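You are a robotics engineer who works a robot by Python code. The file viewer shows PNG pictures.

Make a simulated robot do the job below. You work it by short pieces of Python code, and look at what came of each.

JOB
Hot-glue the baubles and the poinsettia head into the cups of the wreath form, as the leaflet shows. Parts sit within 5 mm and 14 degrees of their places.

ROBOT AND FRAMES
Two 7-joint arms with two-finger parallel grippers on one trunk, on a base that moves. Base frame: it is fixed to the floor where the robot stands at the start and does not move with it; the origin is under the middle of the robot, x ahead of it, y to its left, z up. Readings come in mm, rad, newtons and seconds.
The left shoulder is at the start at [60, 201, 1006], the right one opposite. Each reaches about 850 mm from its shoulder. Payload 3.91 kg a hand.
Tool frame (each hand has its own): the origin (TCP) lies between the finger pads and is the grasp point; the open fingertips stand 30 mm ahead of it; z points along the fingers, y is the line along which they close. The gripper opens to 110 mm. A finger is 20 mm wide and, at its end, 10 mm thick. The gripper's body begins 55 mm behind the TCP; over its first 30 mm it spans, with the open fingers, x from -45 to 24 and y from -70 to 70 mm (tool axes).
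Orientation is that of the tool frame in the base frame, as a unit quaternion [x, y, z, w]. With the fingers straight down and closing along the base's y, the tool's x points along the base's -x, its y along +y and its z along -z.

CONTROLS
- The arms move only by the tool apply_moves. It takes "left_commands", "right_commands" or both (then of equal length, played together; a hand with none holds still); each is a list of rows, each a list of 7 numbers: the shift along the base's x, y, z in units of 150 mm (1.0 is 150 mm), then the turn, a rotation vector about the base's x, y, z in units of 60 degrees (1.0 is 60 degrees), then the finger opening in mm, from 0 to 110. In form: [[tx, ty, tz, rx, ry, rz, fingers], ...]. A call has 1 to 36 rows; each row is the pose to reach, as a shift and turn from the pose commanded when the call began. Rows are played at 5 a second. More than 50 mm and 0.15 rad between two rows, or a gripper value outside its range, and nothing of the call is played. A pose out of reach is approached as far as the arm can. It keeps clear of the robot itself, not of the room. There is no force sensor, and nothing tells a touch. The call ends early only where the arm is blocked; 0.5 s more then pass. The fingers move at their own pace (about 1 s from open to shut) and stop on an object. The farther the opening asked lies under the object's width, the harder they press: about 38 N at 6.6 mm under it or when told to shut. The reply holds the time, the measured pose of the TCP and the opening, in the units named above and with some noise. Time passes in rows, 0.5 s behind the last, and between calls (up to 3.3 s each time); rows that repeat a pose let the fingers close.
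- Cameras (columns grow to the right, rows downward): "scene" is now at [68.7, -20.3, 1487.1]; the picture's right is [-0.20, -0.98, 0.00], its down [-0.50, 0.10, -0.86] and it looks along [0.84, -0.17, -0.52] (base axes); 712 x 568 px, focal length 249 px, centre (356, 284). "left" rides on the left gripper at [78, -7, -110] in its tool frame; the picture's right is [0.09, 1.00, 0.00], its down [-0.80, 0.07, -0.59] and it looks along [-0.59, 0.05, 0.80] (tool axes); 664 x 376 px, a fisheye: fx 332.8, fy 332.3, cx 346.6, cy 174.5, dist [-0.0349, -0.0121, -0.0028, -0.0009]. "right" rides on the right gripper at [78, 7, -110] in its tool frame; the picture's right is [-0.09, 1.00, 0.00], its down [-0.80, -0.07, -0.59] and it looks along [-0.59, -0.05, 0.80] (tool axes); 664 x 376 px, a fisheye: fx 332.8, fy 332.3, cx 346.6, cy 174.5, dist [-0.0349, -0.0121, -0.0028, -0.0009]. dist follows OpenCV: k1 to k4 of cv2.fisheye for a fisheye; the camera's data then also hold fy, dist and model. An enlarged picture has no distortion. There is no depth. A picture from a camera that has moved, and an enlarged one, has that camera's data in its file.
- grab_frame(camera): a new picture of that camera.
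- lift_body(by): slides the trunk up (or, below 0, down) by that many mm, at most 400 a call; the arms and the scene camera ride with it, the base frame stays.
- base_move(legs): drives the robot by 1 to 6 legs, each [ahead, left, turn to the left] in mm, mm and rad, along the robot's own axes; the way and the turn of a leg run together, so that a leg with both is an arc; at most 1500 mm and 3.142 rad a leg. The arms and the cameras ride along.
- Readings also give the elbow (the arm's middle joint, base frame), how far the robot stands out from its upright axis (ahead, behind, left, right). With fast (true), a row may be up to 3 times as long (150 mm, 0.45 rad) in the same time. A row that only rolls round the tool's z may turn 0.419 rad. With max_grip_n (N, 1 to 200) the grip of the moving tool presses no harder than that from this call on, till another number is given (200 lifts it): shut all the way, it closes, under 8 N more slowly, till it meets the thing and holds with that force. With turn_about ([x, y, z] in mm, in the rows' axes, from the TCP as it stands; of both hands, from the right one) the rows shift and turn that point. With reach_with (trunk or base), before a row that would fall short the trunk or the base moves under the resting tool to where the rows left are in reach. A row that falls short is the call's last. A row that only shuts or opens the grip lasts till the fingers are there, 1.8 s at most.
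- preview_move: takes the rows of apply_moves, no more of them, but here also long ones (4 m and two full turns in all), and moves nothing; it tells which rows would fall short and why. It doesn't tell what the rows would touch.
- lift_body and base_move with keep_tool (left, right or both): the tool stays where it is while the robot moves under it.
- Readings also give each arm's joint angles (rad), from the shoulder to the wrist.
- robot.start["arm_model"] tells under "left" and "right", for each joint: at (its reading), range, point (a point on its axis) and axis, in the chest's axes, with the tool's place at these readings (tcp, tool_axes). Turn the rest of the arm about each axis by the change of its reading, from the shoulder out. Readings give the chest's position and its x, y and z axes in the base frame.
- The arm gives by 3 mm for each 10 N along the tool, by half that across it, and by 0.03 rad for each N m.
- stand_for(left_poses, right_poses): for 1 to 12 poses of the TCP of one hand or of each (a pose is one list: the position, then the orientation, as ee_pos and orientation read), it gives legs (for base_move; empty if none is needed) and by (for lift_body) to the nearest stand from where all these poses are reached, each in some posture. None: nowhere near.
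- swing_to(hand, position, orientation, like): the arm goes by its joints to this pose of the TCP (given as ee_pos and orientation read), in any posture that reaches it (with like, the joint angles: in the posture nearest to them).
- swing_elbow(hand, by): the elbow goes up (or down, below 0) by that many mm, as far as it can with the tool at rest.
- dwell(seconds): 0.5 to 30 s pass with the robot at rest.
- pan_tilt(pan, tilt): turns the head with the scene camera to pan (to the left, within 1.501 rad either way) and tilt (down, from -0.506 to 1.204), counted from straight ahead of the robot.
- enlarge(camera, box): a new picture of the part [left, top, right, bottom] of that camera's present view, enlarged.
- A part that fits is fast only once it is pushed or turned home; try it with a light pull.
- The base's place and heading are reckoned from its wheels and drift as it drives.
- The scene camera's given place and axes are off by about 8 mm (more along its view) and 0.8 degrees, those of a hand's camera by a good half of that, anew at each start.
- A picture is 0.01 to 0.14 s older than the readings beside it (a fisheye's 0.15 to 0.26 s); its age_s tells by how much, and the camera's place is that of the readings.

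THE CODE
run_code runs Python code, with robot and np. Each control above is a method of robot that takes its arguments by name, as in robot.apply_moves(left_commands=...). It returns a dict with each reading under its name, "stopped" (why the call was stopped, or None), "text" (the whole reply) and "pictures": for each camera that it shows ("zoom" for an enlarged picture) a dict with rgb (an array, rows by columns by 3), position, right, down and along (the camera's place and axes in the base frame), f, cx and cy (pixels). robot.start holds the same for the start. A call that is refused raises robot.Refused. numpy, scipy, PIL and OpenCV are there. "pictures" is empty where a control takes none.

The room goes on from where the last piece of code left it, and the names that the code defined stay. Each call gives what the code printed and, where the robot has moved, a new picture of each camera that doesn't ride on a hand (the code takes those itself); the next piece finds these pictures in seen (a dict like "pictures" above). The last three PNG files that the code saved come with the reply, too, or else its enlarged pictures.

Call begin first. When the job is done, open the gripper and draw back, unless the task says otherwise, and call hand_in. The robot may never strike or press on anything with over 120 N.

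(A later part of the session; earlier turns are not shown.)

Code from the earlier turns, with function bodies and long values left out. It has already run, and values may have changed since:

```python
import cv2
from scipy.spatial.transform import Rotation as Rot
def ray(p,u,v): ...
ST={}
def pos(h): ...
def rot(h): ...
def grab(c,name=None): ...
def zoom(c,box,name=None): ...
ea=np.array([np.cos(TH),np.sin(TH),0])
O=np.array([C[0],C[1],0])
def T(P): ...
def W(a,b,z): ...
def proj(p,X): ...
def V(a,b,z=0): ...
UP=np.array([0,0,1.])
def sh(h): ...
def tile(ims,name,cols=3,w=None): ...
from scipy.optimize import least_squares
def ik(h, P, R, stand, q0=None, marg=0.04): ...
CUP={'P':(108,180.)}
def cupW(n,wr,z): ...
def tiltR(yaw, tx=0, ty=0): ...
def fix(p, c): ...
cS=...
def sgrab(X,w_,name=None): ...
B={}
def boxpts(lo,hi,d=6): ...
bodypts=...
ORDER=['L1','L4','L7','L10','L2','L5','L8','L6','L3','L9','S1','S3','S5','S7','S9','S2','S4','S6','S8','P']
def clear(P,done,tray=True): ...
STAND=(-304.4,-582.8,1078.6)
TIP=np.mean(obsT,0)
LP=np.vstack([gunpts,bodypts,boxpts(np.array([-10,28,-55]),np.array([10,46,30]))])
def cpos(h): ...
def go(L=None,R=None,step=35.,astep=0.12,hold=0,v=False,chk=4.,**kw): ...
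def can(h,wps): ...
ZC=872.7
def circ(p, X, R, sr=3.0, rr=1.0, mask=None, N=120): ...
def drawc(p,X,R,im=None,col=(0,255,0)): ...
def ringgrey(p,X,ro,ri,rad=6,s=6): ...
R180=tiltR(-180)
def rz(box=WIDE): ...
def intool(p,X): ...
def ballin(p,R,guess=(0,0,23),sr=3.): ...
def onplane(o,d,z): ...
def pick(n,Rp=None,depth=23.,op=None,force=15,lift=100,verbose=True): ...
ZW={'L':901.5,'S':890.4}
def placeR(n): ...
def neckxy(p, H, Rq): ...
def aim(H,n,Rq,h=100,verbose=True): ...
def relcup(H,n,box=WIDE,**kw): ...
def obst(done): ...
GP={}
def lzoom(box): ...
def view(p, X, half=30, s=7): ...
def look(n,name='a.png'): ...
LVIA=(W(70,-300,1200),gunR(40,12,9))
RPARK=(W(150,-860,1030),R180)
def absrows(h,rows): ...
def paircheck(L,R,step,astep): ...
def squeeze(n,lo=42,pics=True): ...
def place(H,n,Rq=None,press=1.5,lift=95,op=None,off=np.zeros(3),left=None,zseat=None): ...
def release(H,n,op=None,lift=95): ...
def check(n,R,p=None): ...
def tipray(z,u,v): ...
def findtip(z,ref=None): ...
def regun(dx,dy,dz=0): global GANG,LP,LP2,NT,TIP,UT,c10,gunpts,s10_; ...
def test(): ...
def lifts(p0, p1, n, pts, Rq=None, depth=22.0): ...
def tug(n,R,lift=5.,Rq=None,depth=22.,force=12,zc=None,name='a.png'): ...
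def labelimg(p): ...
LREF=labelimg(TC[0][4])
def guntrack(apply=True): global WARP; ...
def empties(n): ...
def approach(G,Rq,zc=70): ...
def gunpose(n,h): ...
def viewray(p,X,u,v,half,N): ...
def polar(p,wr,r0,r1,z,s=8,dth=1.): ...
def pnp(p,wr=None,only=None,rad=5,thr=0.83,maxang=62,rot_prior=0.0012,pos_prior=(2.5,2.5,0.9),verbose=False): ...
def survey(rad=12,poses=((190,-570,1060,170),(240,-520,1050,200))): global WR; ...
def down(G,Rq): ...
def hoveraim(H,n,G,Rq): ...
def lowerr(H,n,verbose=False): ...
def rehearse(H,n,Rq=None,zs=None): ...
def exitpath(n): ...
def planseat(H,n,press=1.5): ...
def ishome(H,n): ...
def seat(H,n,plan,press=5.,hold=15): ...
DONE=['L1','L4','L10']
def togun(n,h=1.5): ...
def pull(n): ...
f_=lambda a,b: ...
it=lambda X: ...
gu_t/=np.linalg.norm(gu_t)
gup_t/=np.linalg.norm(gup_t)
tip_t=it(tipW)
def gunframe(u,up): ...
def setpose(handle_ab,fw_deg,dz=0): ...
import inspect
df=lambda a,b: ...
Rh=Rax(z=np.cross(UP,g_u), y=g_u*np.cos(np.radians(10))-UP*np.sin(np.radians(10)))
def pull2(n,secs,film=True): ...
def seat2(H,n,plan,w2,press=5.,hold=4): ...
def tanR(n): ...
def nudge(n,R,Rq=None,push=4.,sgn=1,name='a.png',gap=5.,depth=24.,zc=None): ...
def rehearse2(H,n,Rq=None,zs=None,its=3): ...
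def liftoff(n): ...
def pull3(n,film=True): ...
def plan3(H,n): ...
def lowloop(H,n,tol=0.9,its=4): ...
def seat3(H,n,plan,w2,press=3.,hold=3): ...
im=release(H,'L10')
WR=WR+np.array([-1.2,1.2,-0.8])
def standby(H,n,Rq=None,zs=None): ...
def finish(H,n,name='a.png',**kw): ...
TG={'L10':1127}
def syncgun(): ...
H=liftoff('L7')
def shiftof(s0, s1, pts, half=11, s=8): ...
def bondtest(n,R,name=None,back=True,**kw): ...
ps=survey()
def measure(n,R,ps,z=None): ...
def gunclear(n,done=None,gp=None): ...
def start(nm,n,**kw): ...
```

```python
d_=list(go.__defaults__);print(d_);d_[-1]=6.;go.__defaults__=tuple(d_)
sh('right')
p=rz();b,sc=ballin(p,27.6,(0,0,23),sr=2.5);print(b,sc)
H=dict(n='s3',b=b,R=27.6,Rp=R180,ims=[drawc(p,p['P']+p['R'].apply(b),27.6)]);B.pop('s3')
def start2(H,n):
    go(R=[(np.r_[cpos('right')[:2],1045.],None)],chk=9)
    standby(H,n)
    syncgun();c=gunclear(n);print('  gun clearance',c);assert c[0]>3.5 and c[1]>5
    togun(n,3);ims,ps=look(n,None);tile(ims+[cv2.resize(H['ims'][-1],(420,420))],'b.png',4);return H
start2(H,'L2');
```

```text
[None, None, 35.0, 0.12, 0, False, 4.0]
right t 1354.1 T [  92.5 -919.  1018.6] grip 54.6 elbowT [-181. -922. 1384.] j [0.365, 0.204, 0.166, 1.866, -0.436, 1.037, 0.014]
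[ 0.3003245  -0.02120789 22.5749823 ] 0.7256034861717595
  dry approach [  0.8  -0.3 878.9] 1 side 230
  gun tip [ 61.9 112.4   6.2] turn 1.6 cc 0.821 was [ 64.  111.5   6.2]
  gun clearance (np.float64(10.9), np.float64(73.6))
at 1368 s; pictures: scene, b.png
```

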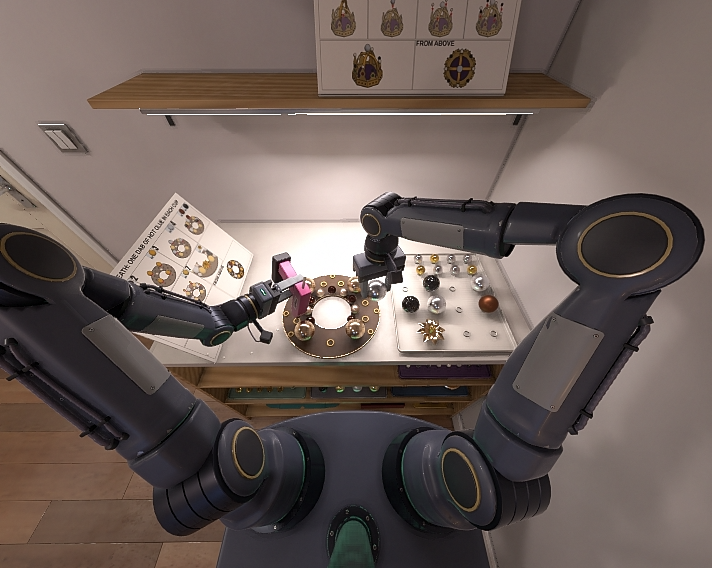

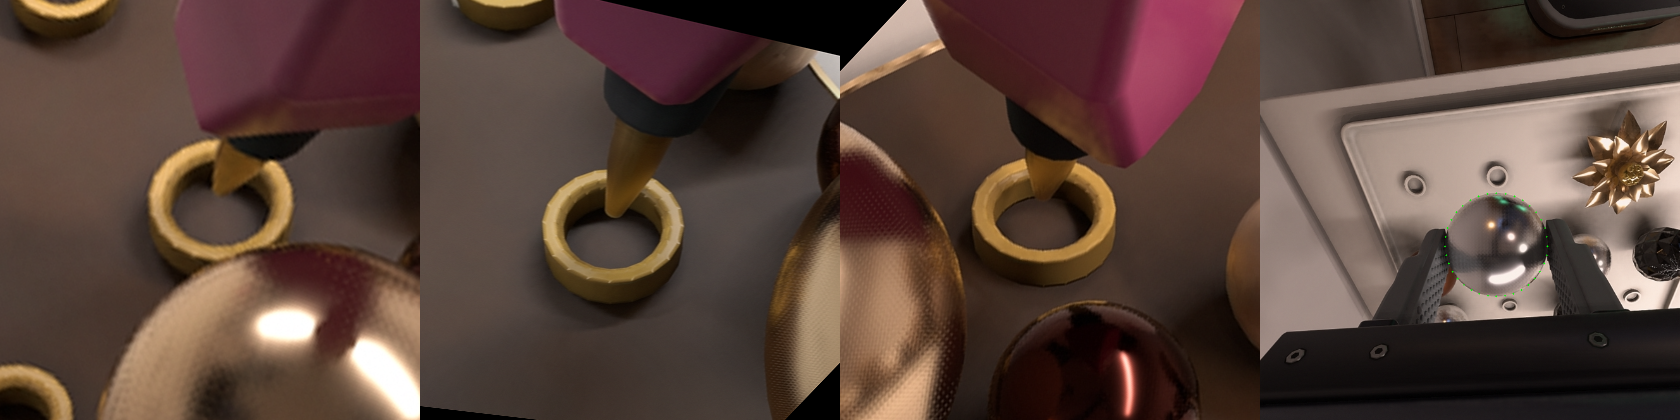

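```python
finish(H,'L2')
H=start('s2','L5')
```

```text
pull: t0 1367.8 squeezed 53.7 asked 56.9 now 57.6 t 1369.8
   low t 1373.3 [  1.6  -1.  878. ] 1
   low t 1373.7 [  1.7  -1.2 878.7] 1
   low t 1374.3 [ -0.6   0.9 878.4] 1
   low t 1374.7 [ -2.    1.3 878.9] 1
  seat t 1375.8 lag 1.0 slip [-0.3 -0.2  0.1] cam [  0.1   1.4 901. ] 1 HOME
  press lag 2.5 left grip 57.0
  released, moved [-1.6 -0.5 -1.2]
  check L2 off [ 1.   1.2 -3.6] on plane [-0.2  0.9] cups 6 score 0.77
  gun tip [ 62.7 111.9   6.2] turn 1.8 cc 0.787 was [ 61.9 112.4   6.2]
s2 hover [ 175.4 -836.6  897.6] moved [ 0.7 -2.3] R 27.15 score 0.65
  at grasp [ 0.83  2.77 22.41] [ 0.51  2.75 23.  ] 0.69
  at grasp [ 1.03  1.99 22.49] [ 0.75  1.97 23.  ] 0.71
  at grasp [-0.1  -1.22 23.17] [-0.01 -1.21 23.  ] 0.69
  closed 54.8 [-0.35 -0.08 21.91] lifted [-0.15  0.04 21.44] 0.75
  dry approach [  0.8   0.3 879.1] 2 side 260
  gun tip [ 62.7 111.9   6.2] turn 1.9 cc 0.787 was [ 61.9 112.4   6.2]
  gun clearance (np.float64(11.5), np.float64(143.0))
at 1406 s; pictures: scene, a.png, b.png
```

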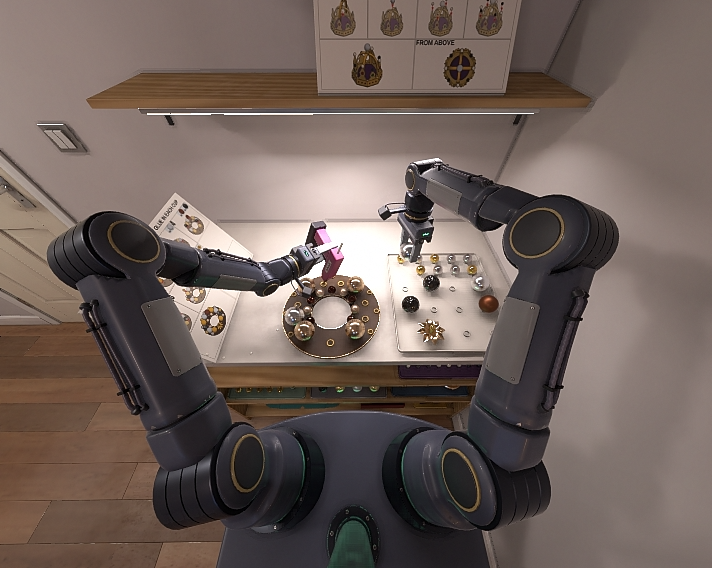

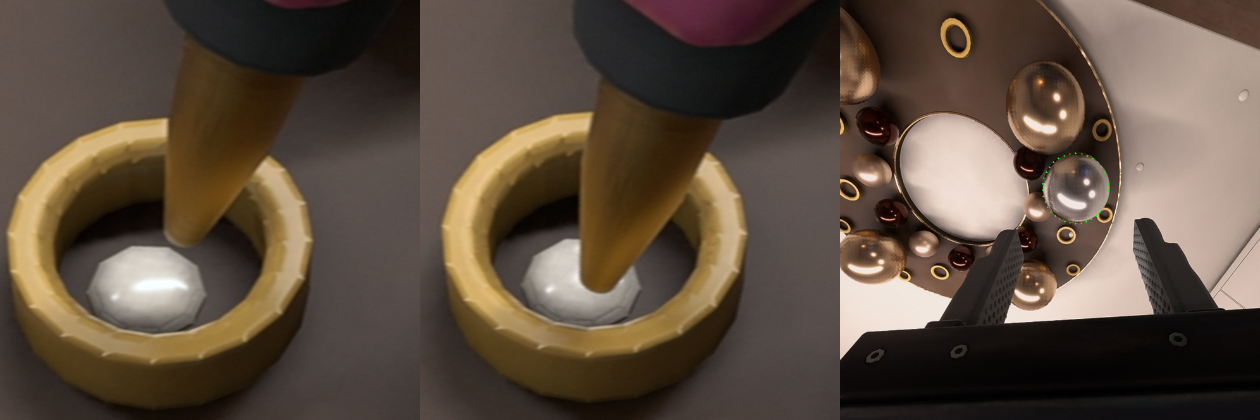

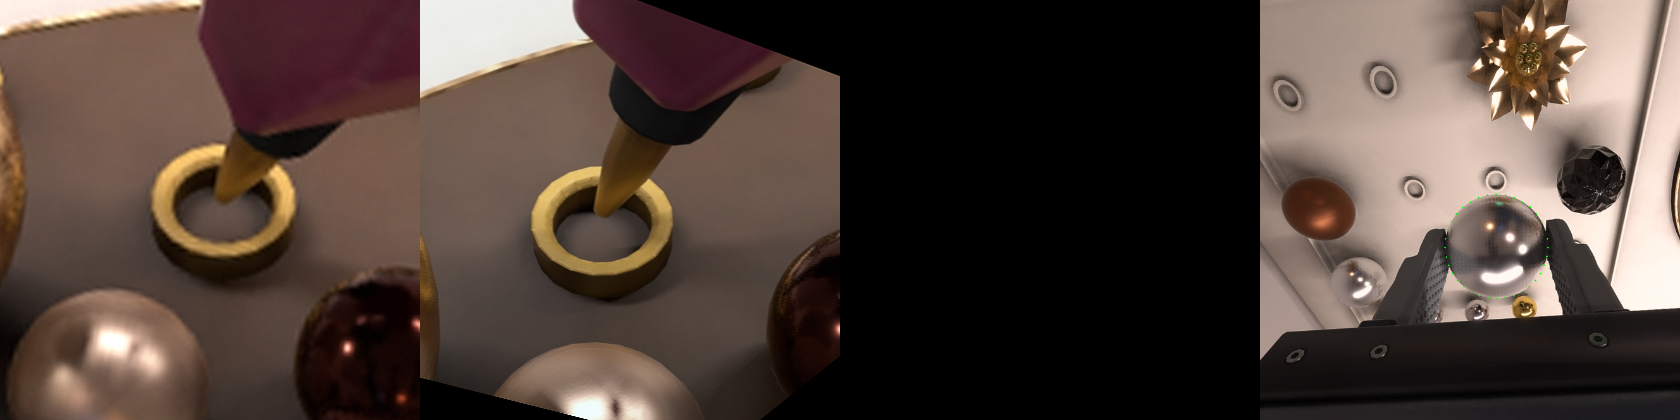

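```python
def lowloop(H,n,tol=1.1,its=3):
    G,Rq=H['Gs'],H['Rq']
    for it in range(its):
        e,k_=lowerr(H,n);print('   low t',ST['time_s'],None if e is None else e.round(1),k_)
        if not k_ or np.hypot(e[0],e[1])<tol: break
        assert np.hypot(e[0],e[1])<8
        if it==its-1: G=G-V(e[0],e[1])*0.6;break
        G=G-V(e[0],e[1]);go(R=[(G+UP*8.5,Rq)],chk=9,hold=3)
    H['Gs']=G
exec(inspect.getsource(pick).replace("Rp.apply(e),Rp)],hold=1)","Rp.apply(e),Rp)],hold=4)").replace("abs(e[1])<0.3 and abs(e[0])<0.7","abs(e[1])<0.45 and abs(e[0])<1.0 or it==2"))
def syncgun():
    new,ang,cc,im=guntrack()
    assert cc>0.68 and np.linalg.norm(new-TIP)<8
    regun(*(new-TIP)); return new,ang
finish(H,'L5')
H=start('s1','L8')
```

```text
pull: t0 1406.2 squeezed 53.2 asked 56.4 now 57.5 t 1408.3
   low t 1412.0 [ -0.8  -1.2 879.2] 2
   low t 1412.8 [  0.8   0.3 878.8] 2
  seat t 1413.7 lag 2.3 slip [-0.2 -0.1  0.2] cam [  1.8  -0.6 901.5] 1 HOME
  press lag 3.8 left grip 56.5
  released, moved [-0.1 -0.2 -0.6]
  check L5 off [ 2.  -1.6 -2. ] on plane [ 1.9 -1. ] cups 6 score 0.77
Traceback (most recent call last):
  File "code165", line 15, in <module>
    finish(H,'L5')
    ~~~~~~^^^^^^^^
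  File "code157", line 5, in finish
    im=release(H,n);TG[n]=ST['time_s'];r_=guntrack()
                                          ~~~~~~~~^^
  File "code91", line 17, in guntrack
    cc,w2=cv2.findTransformECC(a[y0:y1,x0:x1],b,w2,cv2.MOTION_EUCLIDEAN,(3,100,1e-6),None,1)
          ~~~~~~~~~~~~~~~~~~~~^^^^^^^^^^^^^^^^^^^^^^^^^^^^^^^^^^^^^^^^^^^^^^^^^^^^^^^^^^^^^^
cv2.error: OpenCV(4.12.0) /io/opencv/modules/video/src/ecc.cpp:589: error: (-7:Iterations do not converge) The algorithm stopped before its convergence. The correlation is going to be minimized. Images may be uncorrelated or non-overlapped in function 'findTransformECC'
at 1421 s; pictures: scene, 1703_zoom.png, 1708_zoom.png, 1710_zoom.png
```

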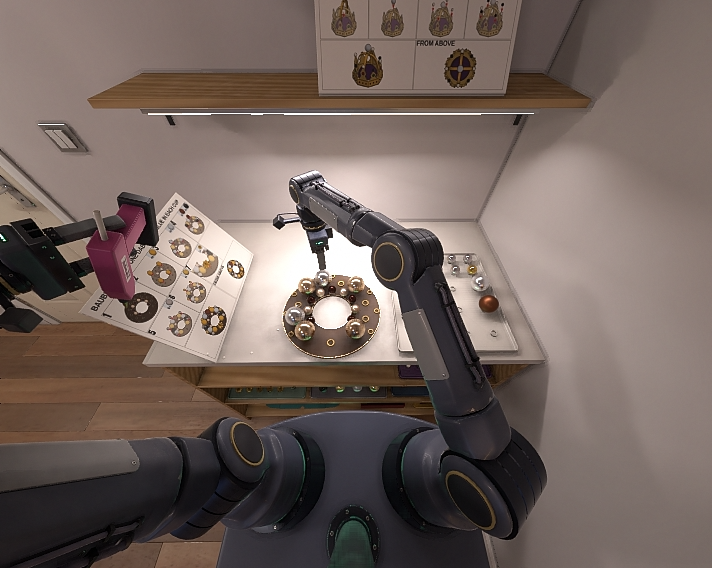

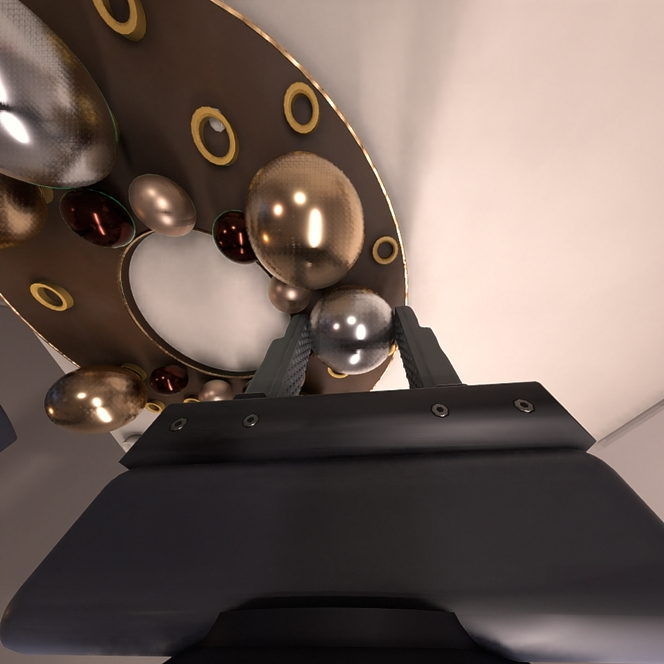

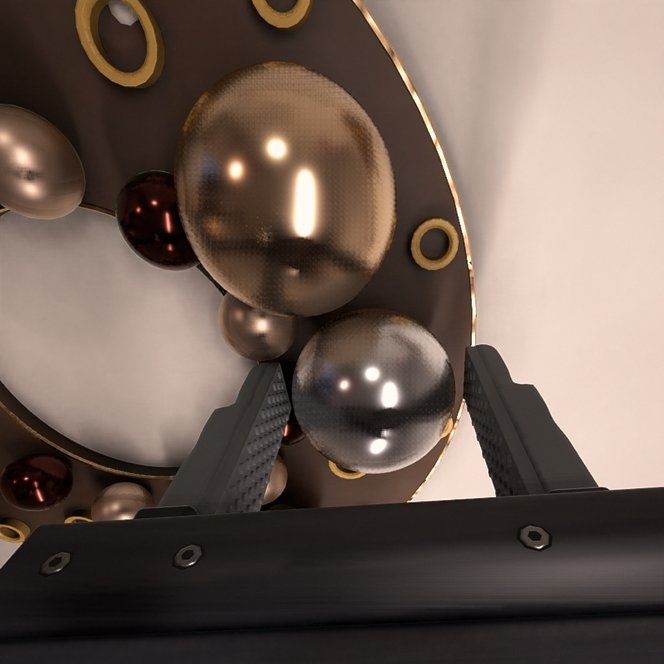

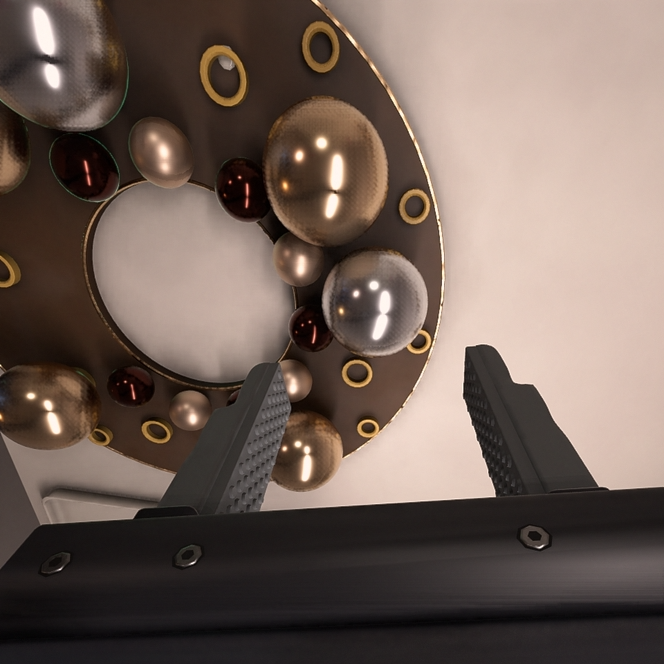

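```python
TG['L5']=ST['time_s']
go(R=[(cpos('right')+UP*25,None),(RPARK[0],tiltR(180))] if isinstance(RPARK,tuple) else [(cpos('right')+UP*25,None),(RPARK,tiltR(180))],chk=9)
sh('left'); print(gu_t,gup_t,tip_t)
sA=fix(zoom('scene',[40,170,200,310]),cS);lA=lzoom([0,0,664,376])
tile([sA,grab('left')],'a.png',2,w=900)
```

```text
left t 1424.2 T [  51.1 -182.  1257.8] grip 56.5 elbowT [-291. -303. 1404.] j [0.609, -0.18, -0.354, 1.78, -2.033, -1.471, 2.519]
[-0.00626249  0.98274339 -0.18486809] [ 0.42089908 -0.16510732 -0.8919549 ] [ 31.31323702 115.64204915 -44.20316078]
at 1424 s; pictures: scene, a.png
```

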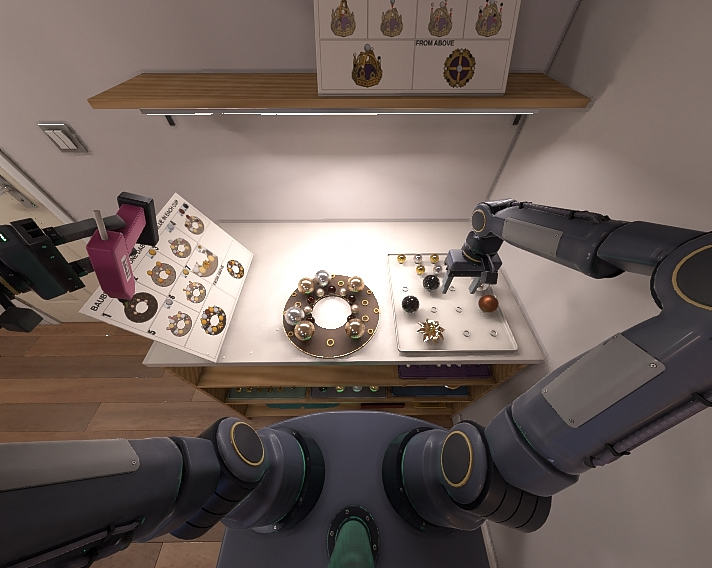

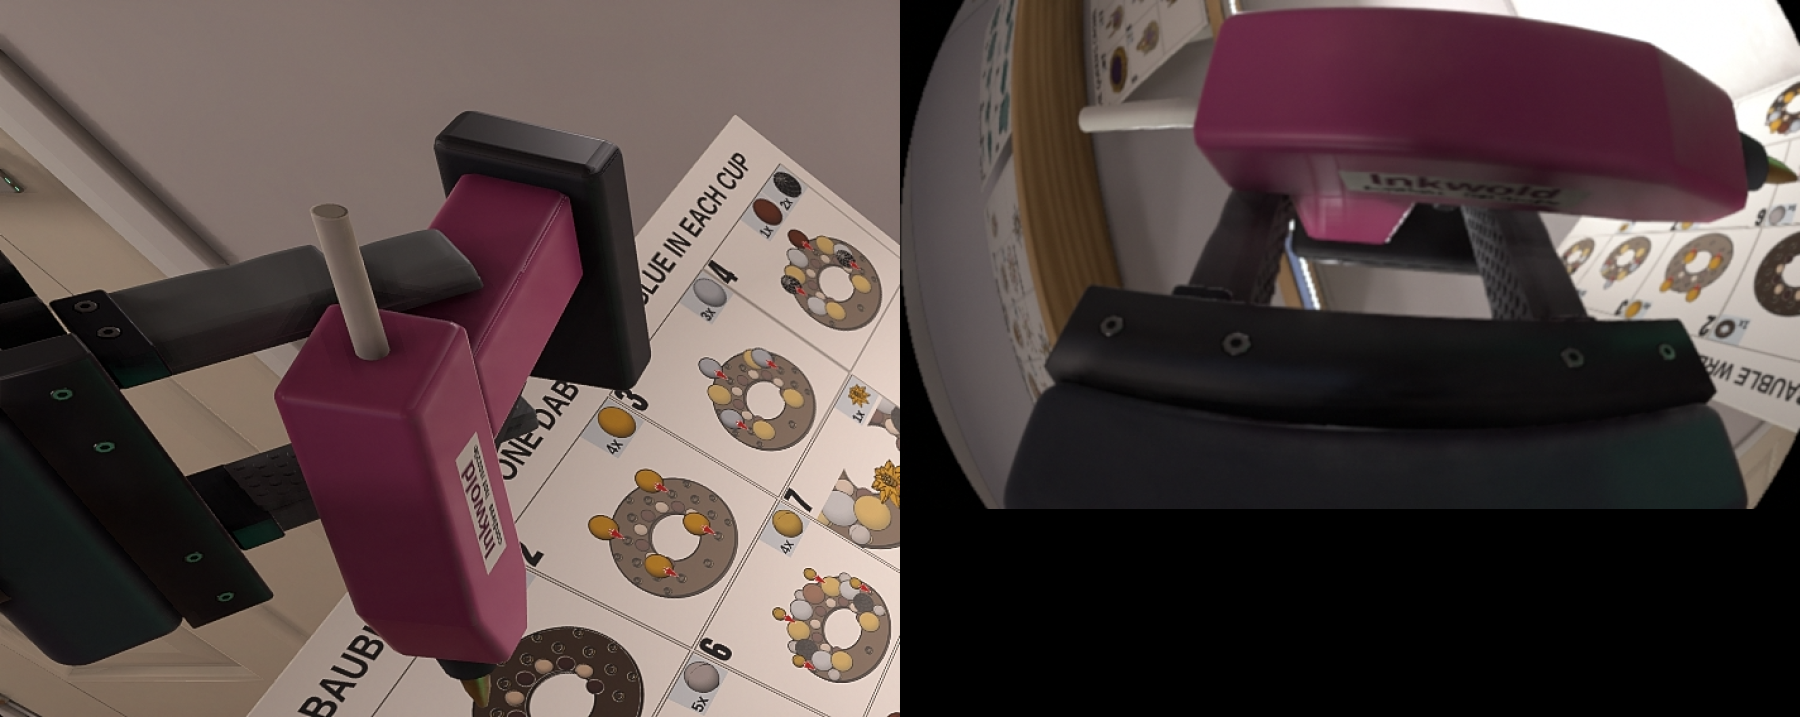

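```python
lB=lzoom([130,30,400,183]);lC=lzoom([300,60,560,207]);lD=lzoom([560,80,664,184])
print(sA['rgb'].shape,lB['rgb'].shape)
tile([lB,lC,lD],'a.png',3)
```

```text
(568, 712, 3) (664, 664, 3)
at 1424 s; pictures: a.png
```

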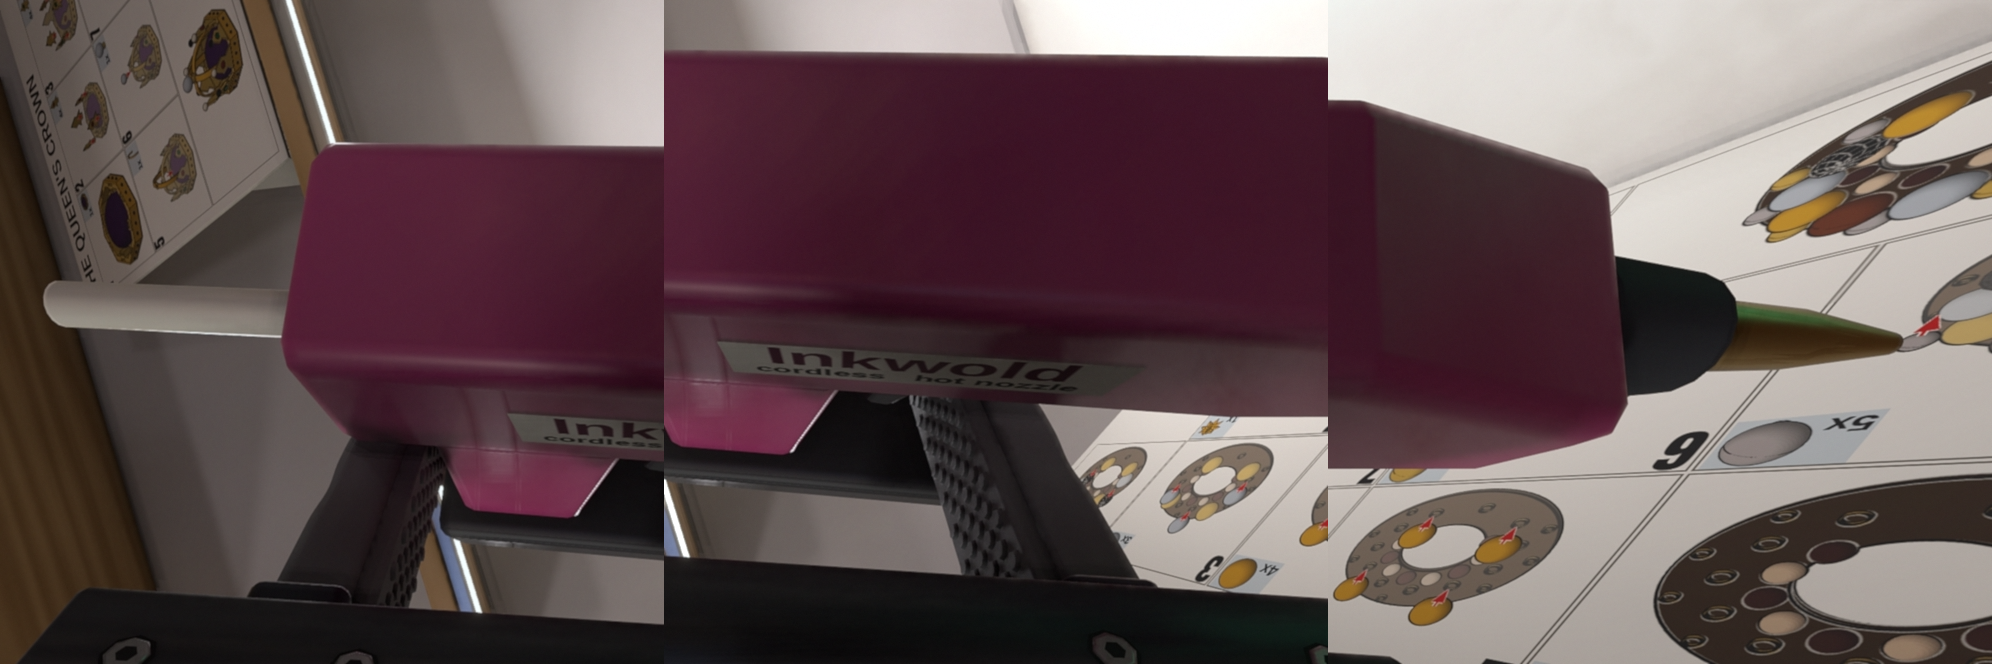

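```python
GM={'tip':[0,0,0],'stick':[-209,0,0],'c1':[-126,-15.7,4.6],'c2':[-73.4,-15.7,4.6],'c3':[-73.4,-15.7,-10.1],'c4':[-126,-15.7,-10.1],
    'f1':[-126,15.7,4.6],'f2':[-73.4,15.7,4.6],'f3':[-73.4,15.7,-10.1],'f4':[-126,15.7,-10.1]}
def fitgun(obsL,obsS,Pt,Rt):
    R0=gunframe(gu_t,gup_t)
    def pose(x): return tip_t+x[:3],Rot.from_rotvec(x[3:6])*R0
    def f(x):
        t,R=pose(x);r=[]
        for p,k,u,v in obsL:
            X=p['P']+p['R'].apply(t+R.apply(GM[k]));o,d=ray(p,u,v);r+=list(np.cross(X-o,d)/0.5)
        for p,k,u,v in obsS:
            X=Pt+Rt.apply(t+R.apply(GM[k]))+x[6:9];o,d=ray(p,u,v);r+=list(np.cross(X-o,d)/0.8)
        return np.r_[r,x[6:9]/3]
    s_=least_squares(f,np.zeros(9),loss='soft_l1');t,R=pose(s_.x)
    print('rms',np.sqrt(np.mean(s_.fun**2)).round(2),'scene off',s_.x[6:].round(1));return t,R
k=712/900
t_,Rg=fitgun([(lB,'stick',54,304),(lB,'c1',507,413),(lB,'c4',523,441),(lC,'c1',53,341),(lC,'c4',73,372),(lC,'c2',481,366),(lC,'c3',442,396),(lD,'tip',574,341)],
  [(sA,nm,u*k,v*k) for nm,u,v in [('stick',330,211),('tip',484,706),('f1',456,452),('f4',477,432),('f3',507,556),('f2',488,575)]],pos('left'),rot('left'))
print(t_.round(1),Rg.as_matrix().T.round(3))
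old_=(tip_t,gu_t,gup_t)
tip_t,gu_t,gup_t=t_,Rg.apply([1,0,0]),Rg.apply([0,0,1])
P_,R_=setpose((290,-298),-90);print(T(P_),T(O+R_.apply([0,0,1])).round(2))
q=None
wp=[LVIA,(P_+UP*180-ea*80,R_),(P_+UP*60,R_),(P_-UP*6,R_)]
print(can('left',wp))
Ra=LVIA[1];dv=(R_*Ra.inv()).as_rotvec()
for t in np.linspace(0,1,7):
    r_=ik('left',LVIA[0]+(wp[1][0]-LVIA[0])*t,Rot.from_rotvec(dv*t)*Ra,STAND,q);q=r_[1];print(round(t,2),r_)
for w_ in wp[2:]: r_=ik('left',w_[0],w_[1],STAND,q);q=r_[1];print(r_)
```

```text
rms 1.11 scene off [ 1.5  7.  -0.3]
[ 49.5 115.8 -30.2] [[ 0.107  0.982 -0.156]
 [ 0.702  0.037  0.711]
 [ 0.704 -0.185 -0.685]]
[ 272.4876827  -299.29681133  951.86968724] [ 0.71  0.16 -0.69]
no reach: left hand would fall short: row 5, 6 (row 5: joint 1 at its end (1 is at the shoulder); short by 5.0 mm and 0.0 rad; another posture of the arm reaches the last
False
0.0 (0.0, array([ 0.5 , -0.24, -0.17,  2.14, -1.95, -1.16,  2.32]), array([-317., -305., 1400.]), array([ -84., -171., 1243.]))
0.17 (0.0, array([ 0.5 , -0.26, -0.11,  2.25, -1.73, -0.94,  2.49]), array([-323., -308., 1400.]), array([ -86., -202., 1226.]))
0.33 (0.0, array([ 0.47, -0.27, -0.01,  2.32, -1.47, -0.66,  2.64]), array([-326., -308., 1399.]), array([ -80., -238., 1221.]))
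0.5 (0.0, array([ 0.47, -0.25,  0.16,  2.33, -1.08, -0.38,  2.7 ]), array([-320., -304., 1399.]), array([ -63., -273., 1226.]))
0.67 (0.0, array([ 0.86, -0.23,  0.66,  2.27, -0.59, -0.17,  2.67]), array([-296., -323., 1408.]), array([ -36., -303., 1238.]))
0.83 (0.0, array([ 1.38, -0.28,  1.22,  2.15, -0.39,  0.04,  2.91]), array([-264., -356., 1415.]), array([   2., -323., 1255.]))
1.0 (0.0, array([ 1.75, -0.36,  1.55,  1.99, -0.04,  0.28,  2.96]), array([-225., -384., 1416.]), array([  47., -331., 1272.]))
(17.3, array([ 2.21, -1.21,  1.57,  1.92,  1.86,  0.62,  1.63]), array([ -57., -578., 1279.]), array([ 118., -351., 1156.]))
(38.2, array([ 2.21, -1.43,  1.62,  1.98,  2.14,  0.63,  1.57]), array([ -46., -616., 1217.]), array([ 112., -376., 1095.]))
at 1424 s; pictures: scene
```

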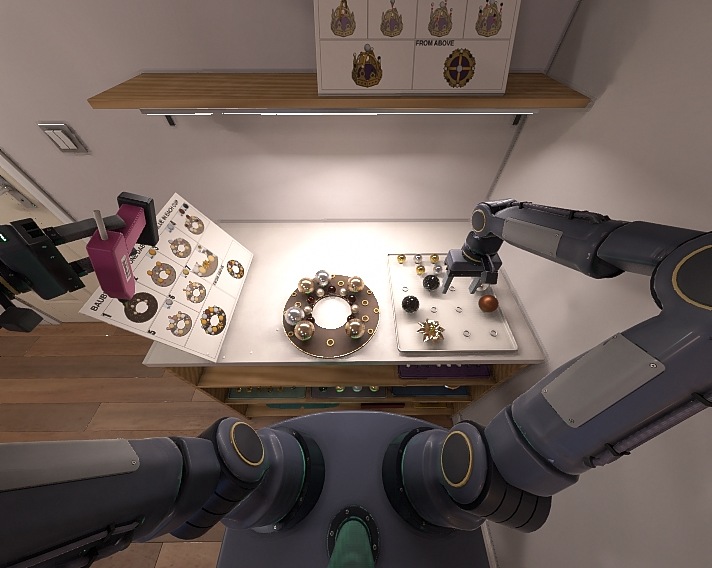

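```python
def ikpath(h,wps,n=4,q=None):
    P0,R0=wps[0]
    for w_ in wps[1:]:
        dv=(w_[1]*R0.inv()).as_rotvec()
        for t in np.linspace(0,1,n+1)[1:]:
            r_=ik(h,P0+(w_[0]-P0)*t,Rot.from_rotvec(dv*t)*R0,STAND,q);q=r_[1]
            print('  ',r_) if t in (0.5,1.) else None
        P0,R0=w_[:2]
wp=[LVIA,(W(180,-320,1180),Rh),(W(230,-310,1100),Rh),(P_+UP*50-ea*10,Rh),(P_+UP*50,R_),(P_-UP*8,R_)]
print(can('left',wp));ikpath('left',wp)
t2,Rg2=fitgun([(lB,'stick',54,304),(lB,'c1',507,413),(lB,'c4',523,441),(lC,'c1',53,341),(lC,'c4',73,372),(lC,'c2',481,366),(lC,'c3',442,396),(lD,'tip',574,341)],[],pos('left'),rot('left'))
print(t2.round(1),np.degrees((Rg2*Rg.inv()).as_rotvec()).round(1))
```

```text
True
   (0.0, array([ 0.42, -0.11, -0.1 ,  2.34, -1.21, -1.01,  2.59]), array([-278., -279., 1400.]), array([ -64., -231., 1178.]))
   (0.0, array([ 0.21,  0.01,  0.11,  2.36, -0.14, -0.8 ,  2.72]), array([-243., -265., 1396.]), array([ -25., -320., 1180.]))
   (0.0, array([ 0.25,  0.19,  0.09,  2.32, -0.2 , -0.95,  2.72]), array([-183., -252., 1385.]), array([  -0., -315., 1140.]))
   (0.0, array([ 0.28,  0.37,  0.07,  2.25, -0.24, -1.06,  2.71]), array([-128., -241., 1363.]), array([  25., -310., 1100.]))
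   (0.0, array([ 0.32,  0.55,  0.05,  2.19, -0.3 , -1.18,  2.71]), array([ -77., -230., 1330.]), array([  41., -305., 1051.]))
   (0.0, array([ 0.36,  0.73,  0.03,  2.1 , -0.35, -1.27,  2.7 ]), array([ -35., -221., 1289.]), array([  57., -299., 1002.]))
   (0.0, array([ 0.18,  0.54, -0.01,  2.08,  0.05, -0.72,  2.56]), array([ -76., -253., 1342.]), array([  78., -317., 1078.]))
   (0.0, array([-0.47,  0.58, -0.7 ,  1.89,  0.57, -0.09,  2.38]), array([ -81., -363., 1373.]), array([ 127., -331., 1142.]))
   (0.0, array([-0.34,  0.61, -0.56,  1.91,  0.51, -0.19,  2.42]), array([ -63., -346., 1361.]), array([ 127., -331., 1113.]))
   (0.0, array([-0.23,  0.66, -0.45,  1.91,  0.44, -0.27,  2.46]), array([ -44., -334., 1346.]), array([ 127., -331., 1084.]))
rms 0.37 scene off [0. 0. 0.]
[ 49.9 115.4 -31.8] [-0.5  1.3 -0.3]
at 1424 s; pictures: scene
```

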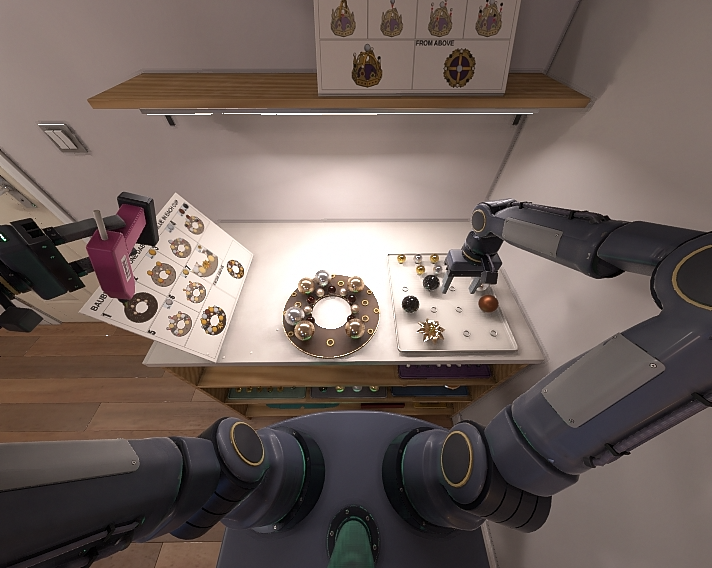

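```python
tip_t,gu_t,gup_t=0.5*(t_+t2),Rg2.apply([1,0,0]),(Rg2.apply([0,0,1])+Rg.apply([0,0,1]))/2;gup_t-=gu_t*(gup_t@gu_t);gup_t/=np.linalg.norm(gup_t)
GS=(300,-278)
P_,R_=setpose(GS,-90,dz=-4)
HB=np.vstack([bodypts,boxpts(np.array([-10,42,-55]),np.array([10,62,30])),boxpts(np.array([-10,-62,-55]),np.array([10,-42,30]))])
print(bodypts.min(0),bodypts.max(0))
for nm,w_ in (('a',(P_+UP*25,Rh)),('b',(P_+UP*25,R_)),('c',(P_,R_)),('standoff',(W(GS[0]-80,GS[1],960),Rh)),('grasp',(W(GS[0]-5,GS[1]-1,944),Rh)),('s2',(W(GS[0]-65,GS[1]-1,944),Rh))):
    print(nm,np.round(clear(w_[0]+w_[1].apply(HB),DONE),1))
go(L=[LVIA],step=25);go(L=[(W(180,-310,1180),Rh)],step=20,astep=0.07,chk=8)
go(L=[(W(235,-295,1100),Rh),(P_+UP*30,Rh,None,15)],step=25,chk=8);sh('left')
go(L=[(P_+UP*22,R_)],astep=0.045,hold=2,chk=8);sh('left')
Xb=W(GS[0],GS[1]-20,900)
tile([sgrab(Xb,90),grab('left')],'a.png',2,w=800)
```

```text
[ -51.99999978  -70.         -255.        ] [105.  70. -55.]
a [46.9 35.8]
b [77.  52.5]
c [63.6 40.3]
standoff [41.1 28.2]
grasp [48.2 21.2]
s2 [37.3 21.2]
left t 1435.7 T [ 282.4 -280.2  978.1] grip 56.8 elbowT [ -16. -215. 1270.] j [0.389, 0.798, 0.003, 2.011, -0.408, -1.267, 2.747]
left t 1440.3 T [ 281.6 -279.5  972.2] grip 56.8 elbowT [ -59. -327. 1354.] j [-0.239, 0.595, -0.485, 1.869, 0.627, -0.175, 2.238]
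at 1440 s; pictures: scene, a.png
```

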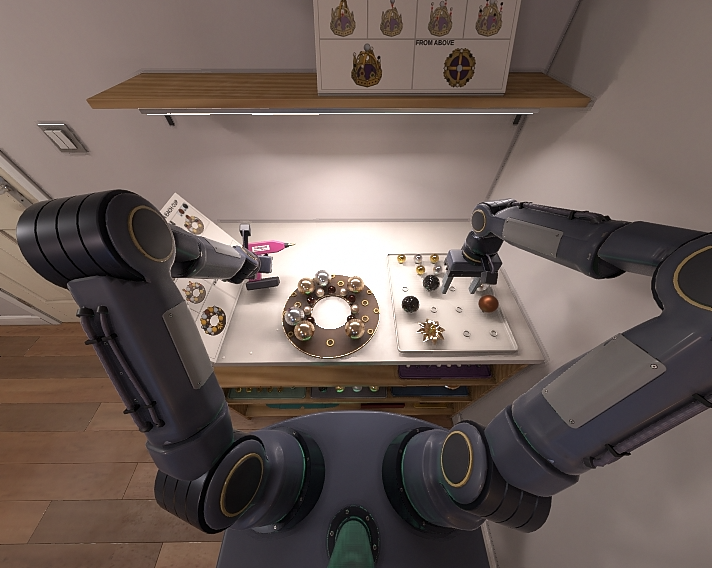

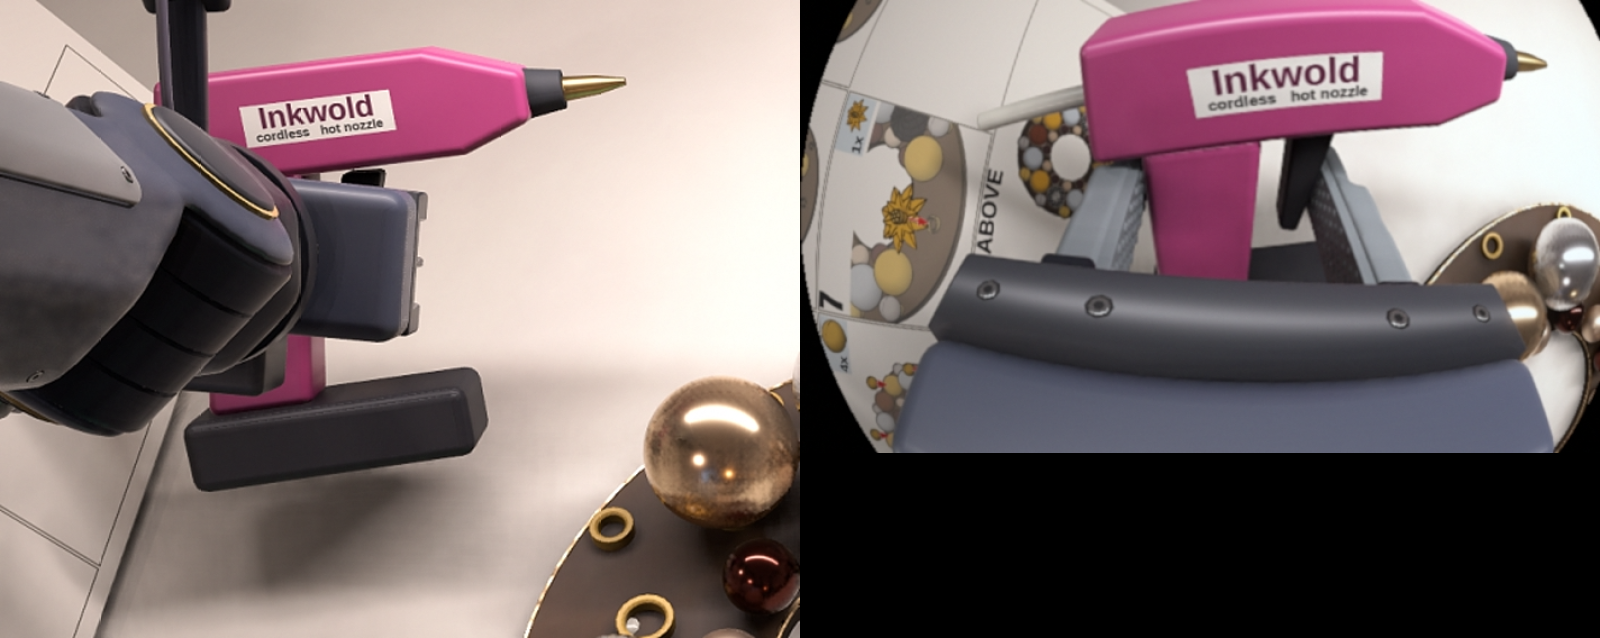

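```python
go(L=[(P_+UP*30,Rh)],astep=0.045,hold=2,chk=8);sh('left')
WARP=np.array([[1,0,0],[0,1,0]],np.float32)
new,ang,cc,im=guntrack()
lB=lzoom([130,0,400,153]);lC=lzoom([300,0,560,147]);lD=lzoom([560,20,664,124])
tile([lB,lC,lD,cv2.resize(LREF[1],None,fx=1.8,fy=1.8),cv2.resize(im,None,fx=1.8,fy=1.8),cv2.resize(sgrab(W(300,-320,980),80)['rgb'],(664,530))],'a.png',3)
```

```text
left t 1444.4 T [ 281.6 -279.4  980.1] grip 56.8 elbowT [ -28. -206. 1266.] j [0.433, 0.794, 0.056, 2.012, -0.417, -1.246, 2.714]
Traceback (most recent call last):
  File "code171", line 3, in <module>
    new,ang,cc,im=guntrack()
                  ~~~~~~~~^^
  File "code91", line 17, in guntrack
    cc,w2=cv2.findTransformECC(a[y0:y1,x0:x1],b,w2,cv2.MOTION_EUCLIDEAN,(3,100,1e-6),None,1)
          ~~~~~~~~~~~~~~~~~~~~^^^^^^^^^^^^^^^^^^^^^^^^^^^^^^^^^^^^^^^^^^^^^^^^^^^^^^^^^^^^^^
cv2.error: OpenCV(4.12.0) /io/opencv/modules/video/src/ecc.cpp:589: error: (-7:Iterations do not converge) The algorithm stopped before its convergence. The correlation is going to be minimized. Images may be uncorrelated or non-overlapped in function 'findTransformECC'
at 1444 s; pictures: scene
```

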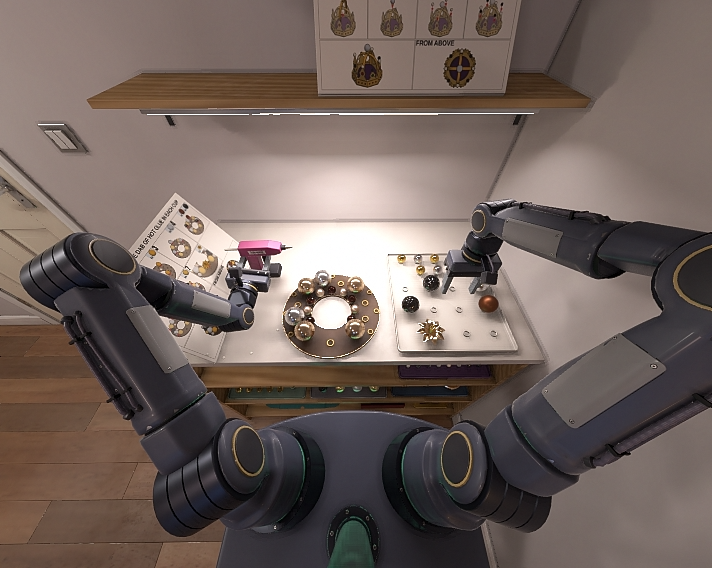

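```python
g,im=labelimg(grab('left'))
lB=lzoom([130,0,400,153]);lC=lzoom([300,0,560,147]);lD=lzoom([560,20,664,124]);sA=sgrab(W(300,-320,980),80)
tile([lB,lC,lD,cv2.resize(LREF[1],None,fx=1.8,fy=1.8),cv2.resize(im,None,fx=1.8,fy=1.8),cv2.resize(sA['rgb'],(664,530))],'a.png',3)
```

```text
at 1444 s; pictures: a.png
```

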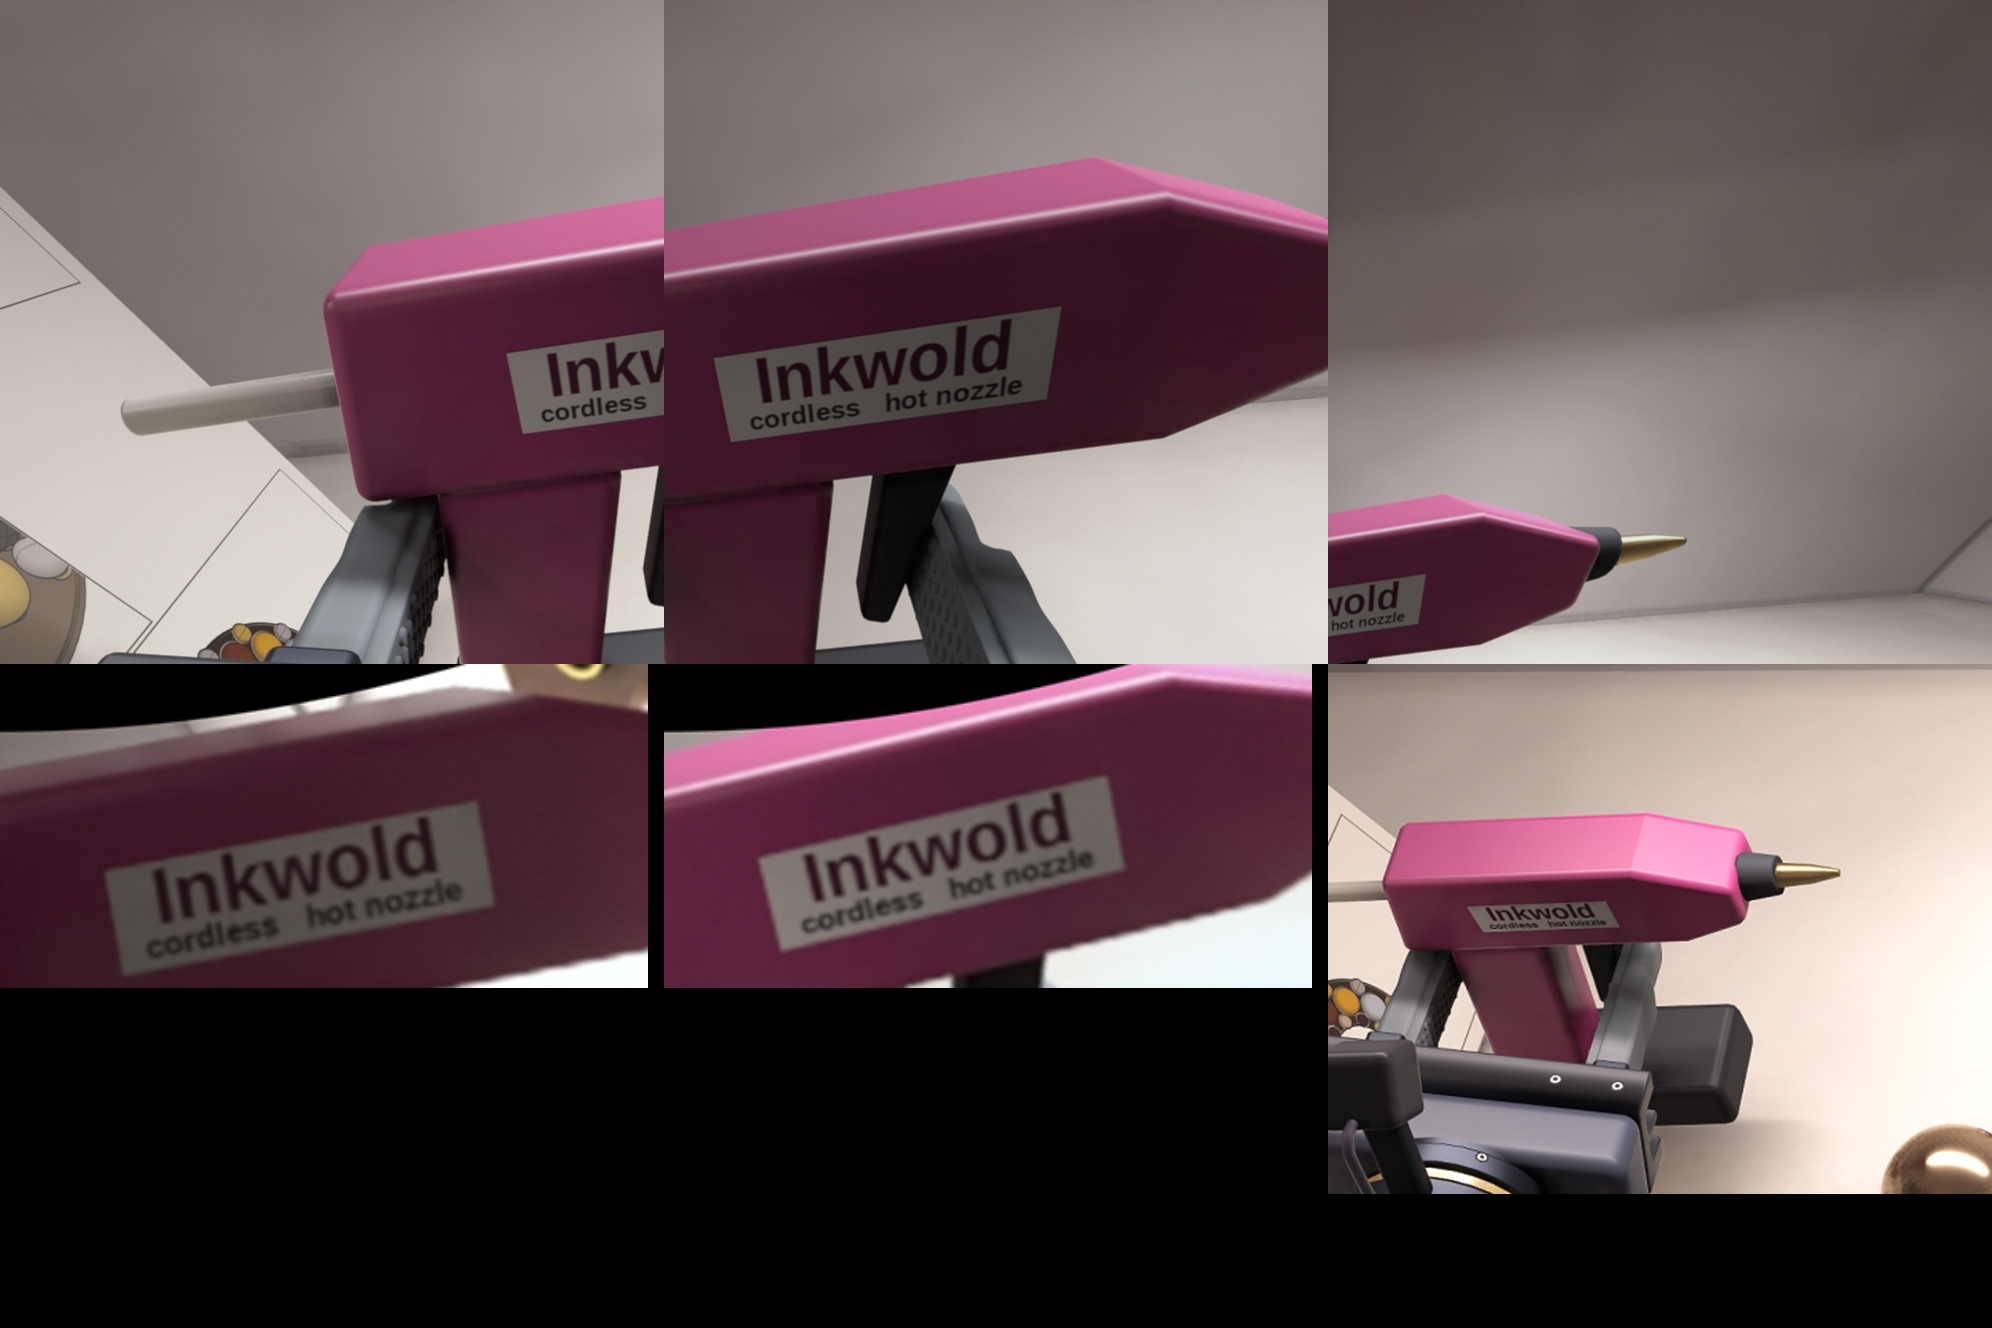

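```python
tip_t,gu_t,gup_t=np.array([62,112,10.]),np.array([np.sin(0.2),np.cos(0.2),0]),np.array([np.cos(0.2),-np.sin(0.2),0])
k=712/664
oL=[(lB,'stick',131,417),(lB,'c1',507,353),(lB,'c4',523,433),(lC,'c1',50,358),(lC,'c4',67,441),(lC,'c2',397,307),(lC,'c3',382,399),(lD,'tip',358,540)]
oS=[(sA,nm,u*k,v*k) for nm,u,v in [('tip',512,209),('c1',139,242),('c2',277,237),('c3',291,262),('c4',155,267)]]
for o_ in (oS,[]):
    t_,Rg=fitgun(oL,o_,pos('left'),rot('left'));print(t_.round(1),Rg.as_matrix().T.round(3))
t_,Rg=fitgun(oL,oS,pos('left'),rot('left'))
tip_t,gu_t,gup_t=t_,Rg.apply([1,0,0]),Rg.apply([0,0,1])
P_,R_=setpose(GS,-90,dz=-4);print(T(P_),np.degrees((R_*Rh.inv()).as_rotvec()))
go(L=[(P_+UP*12,R_,None,8)],astep=0.04,hold=2,chk=8)
Xb=W(GS[0],GS[1]-20,880)
tile([sgrab(Xb,80),grab('left')],'a.png',2,w=800)
```

```text
rms 1.37 scene off [-1.1  0.8  4.4]
[ 67.3 111.6   6.2] [[ 0.244  0.969 -0.046]
 [-0.028  0.054  0.998]
 [ 0.969 -0.243  0.04 ]]
rms 1.02 scene off [0. 0. 0.]
[ 67.2 111.7   6. ] [[ 0.245  0.968 -0.047]
 [-0.041  0.058  0.997]
 [ 0.969 -0.242  0.054]]
rms 1.37 scene off [-1.1  0.8  4.4]
[ 289.66497982 -278.70651901  943.56036853] [4.58537394 0.8429727  2.69212542]
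at 1446 s; pictures: scene, a.png
```

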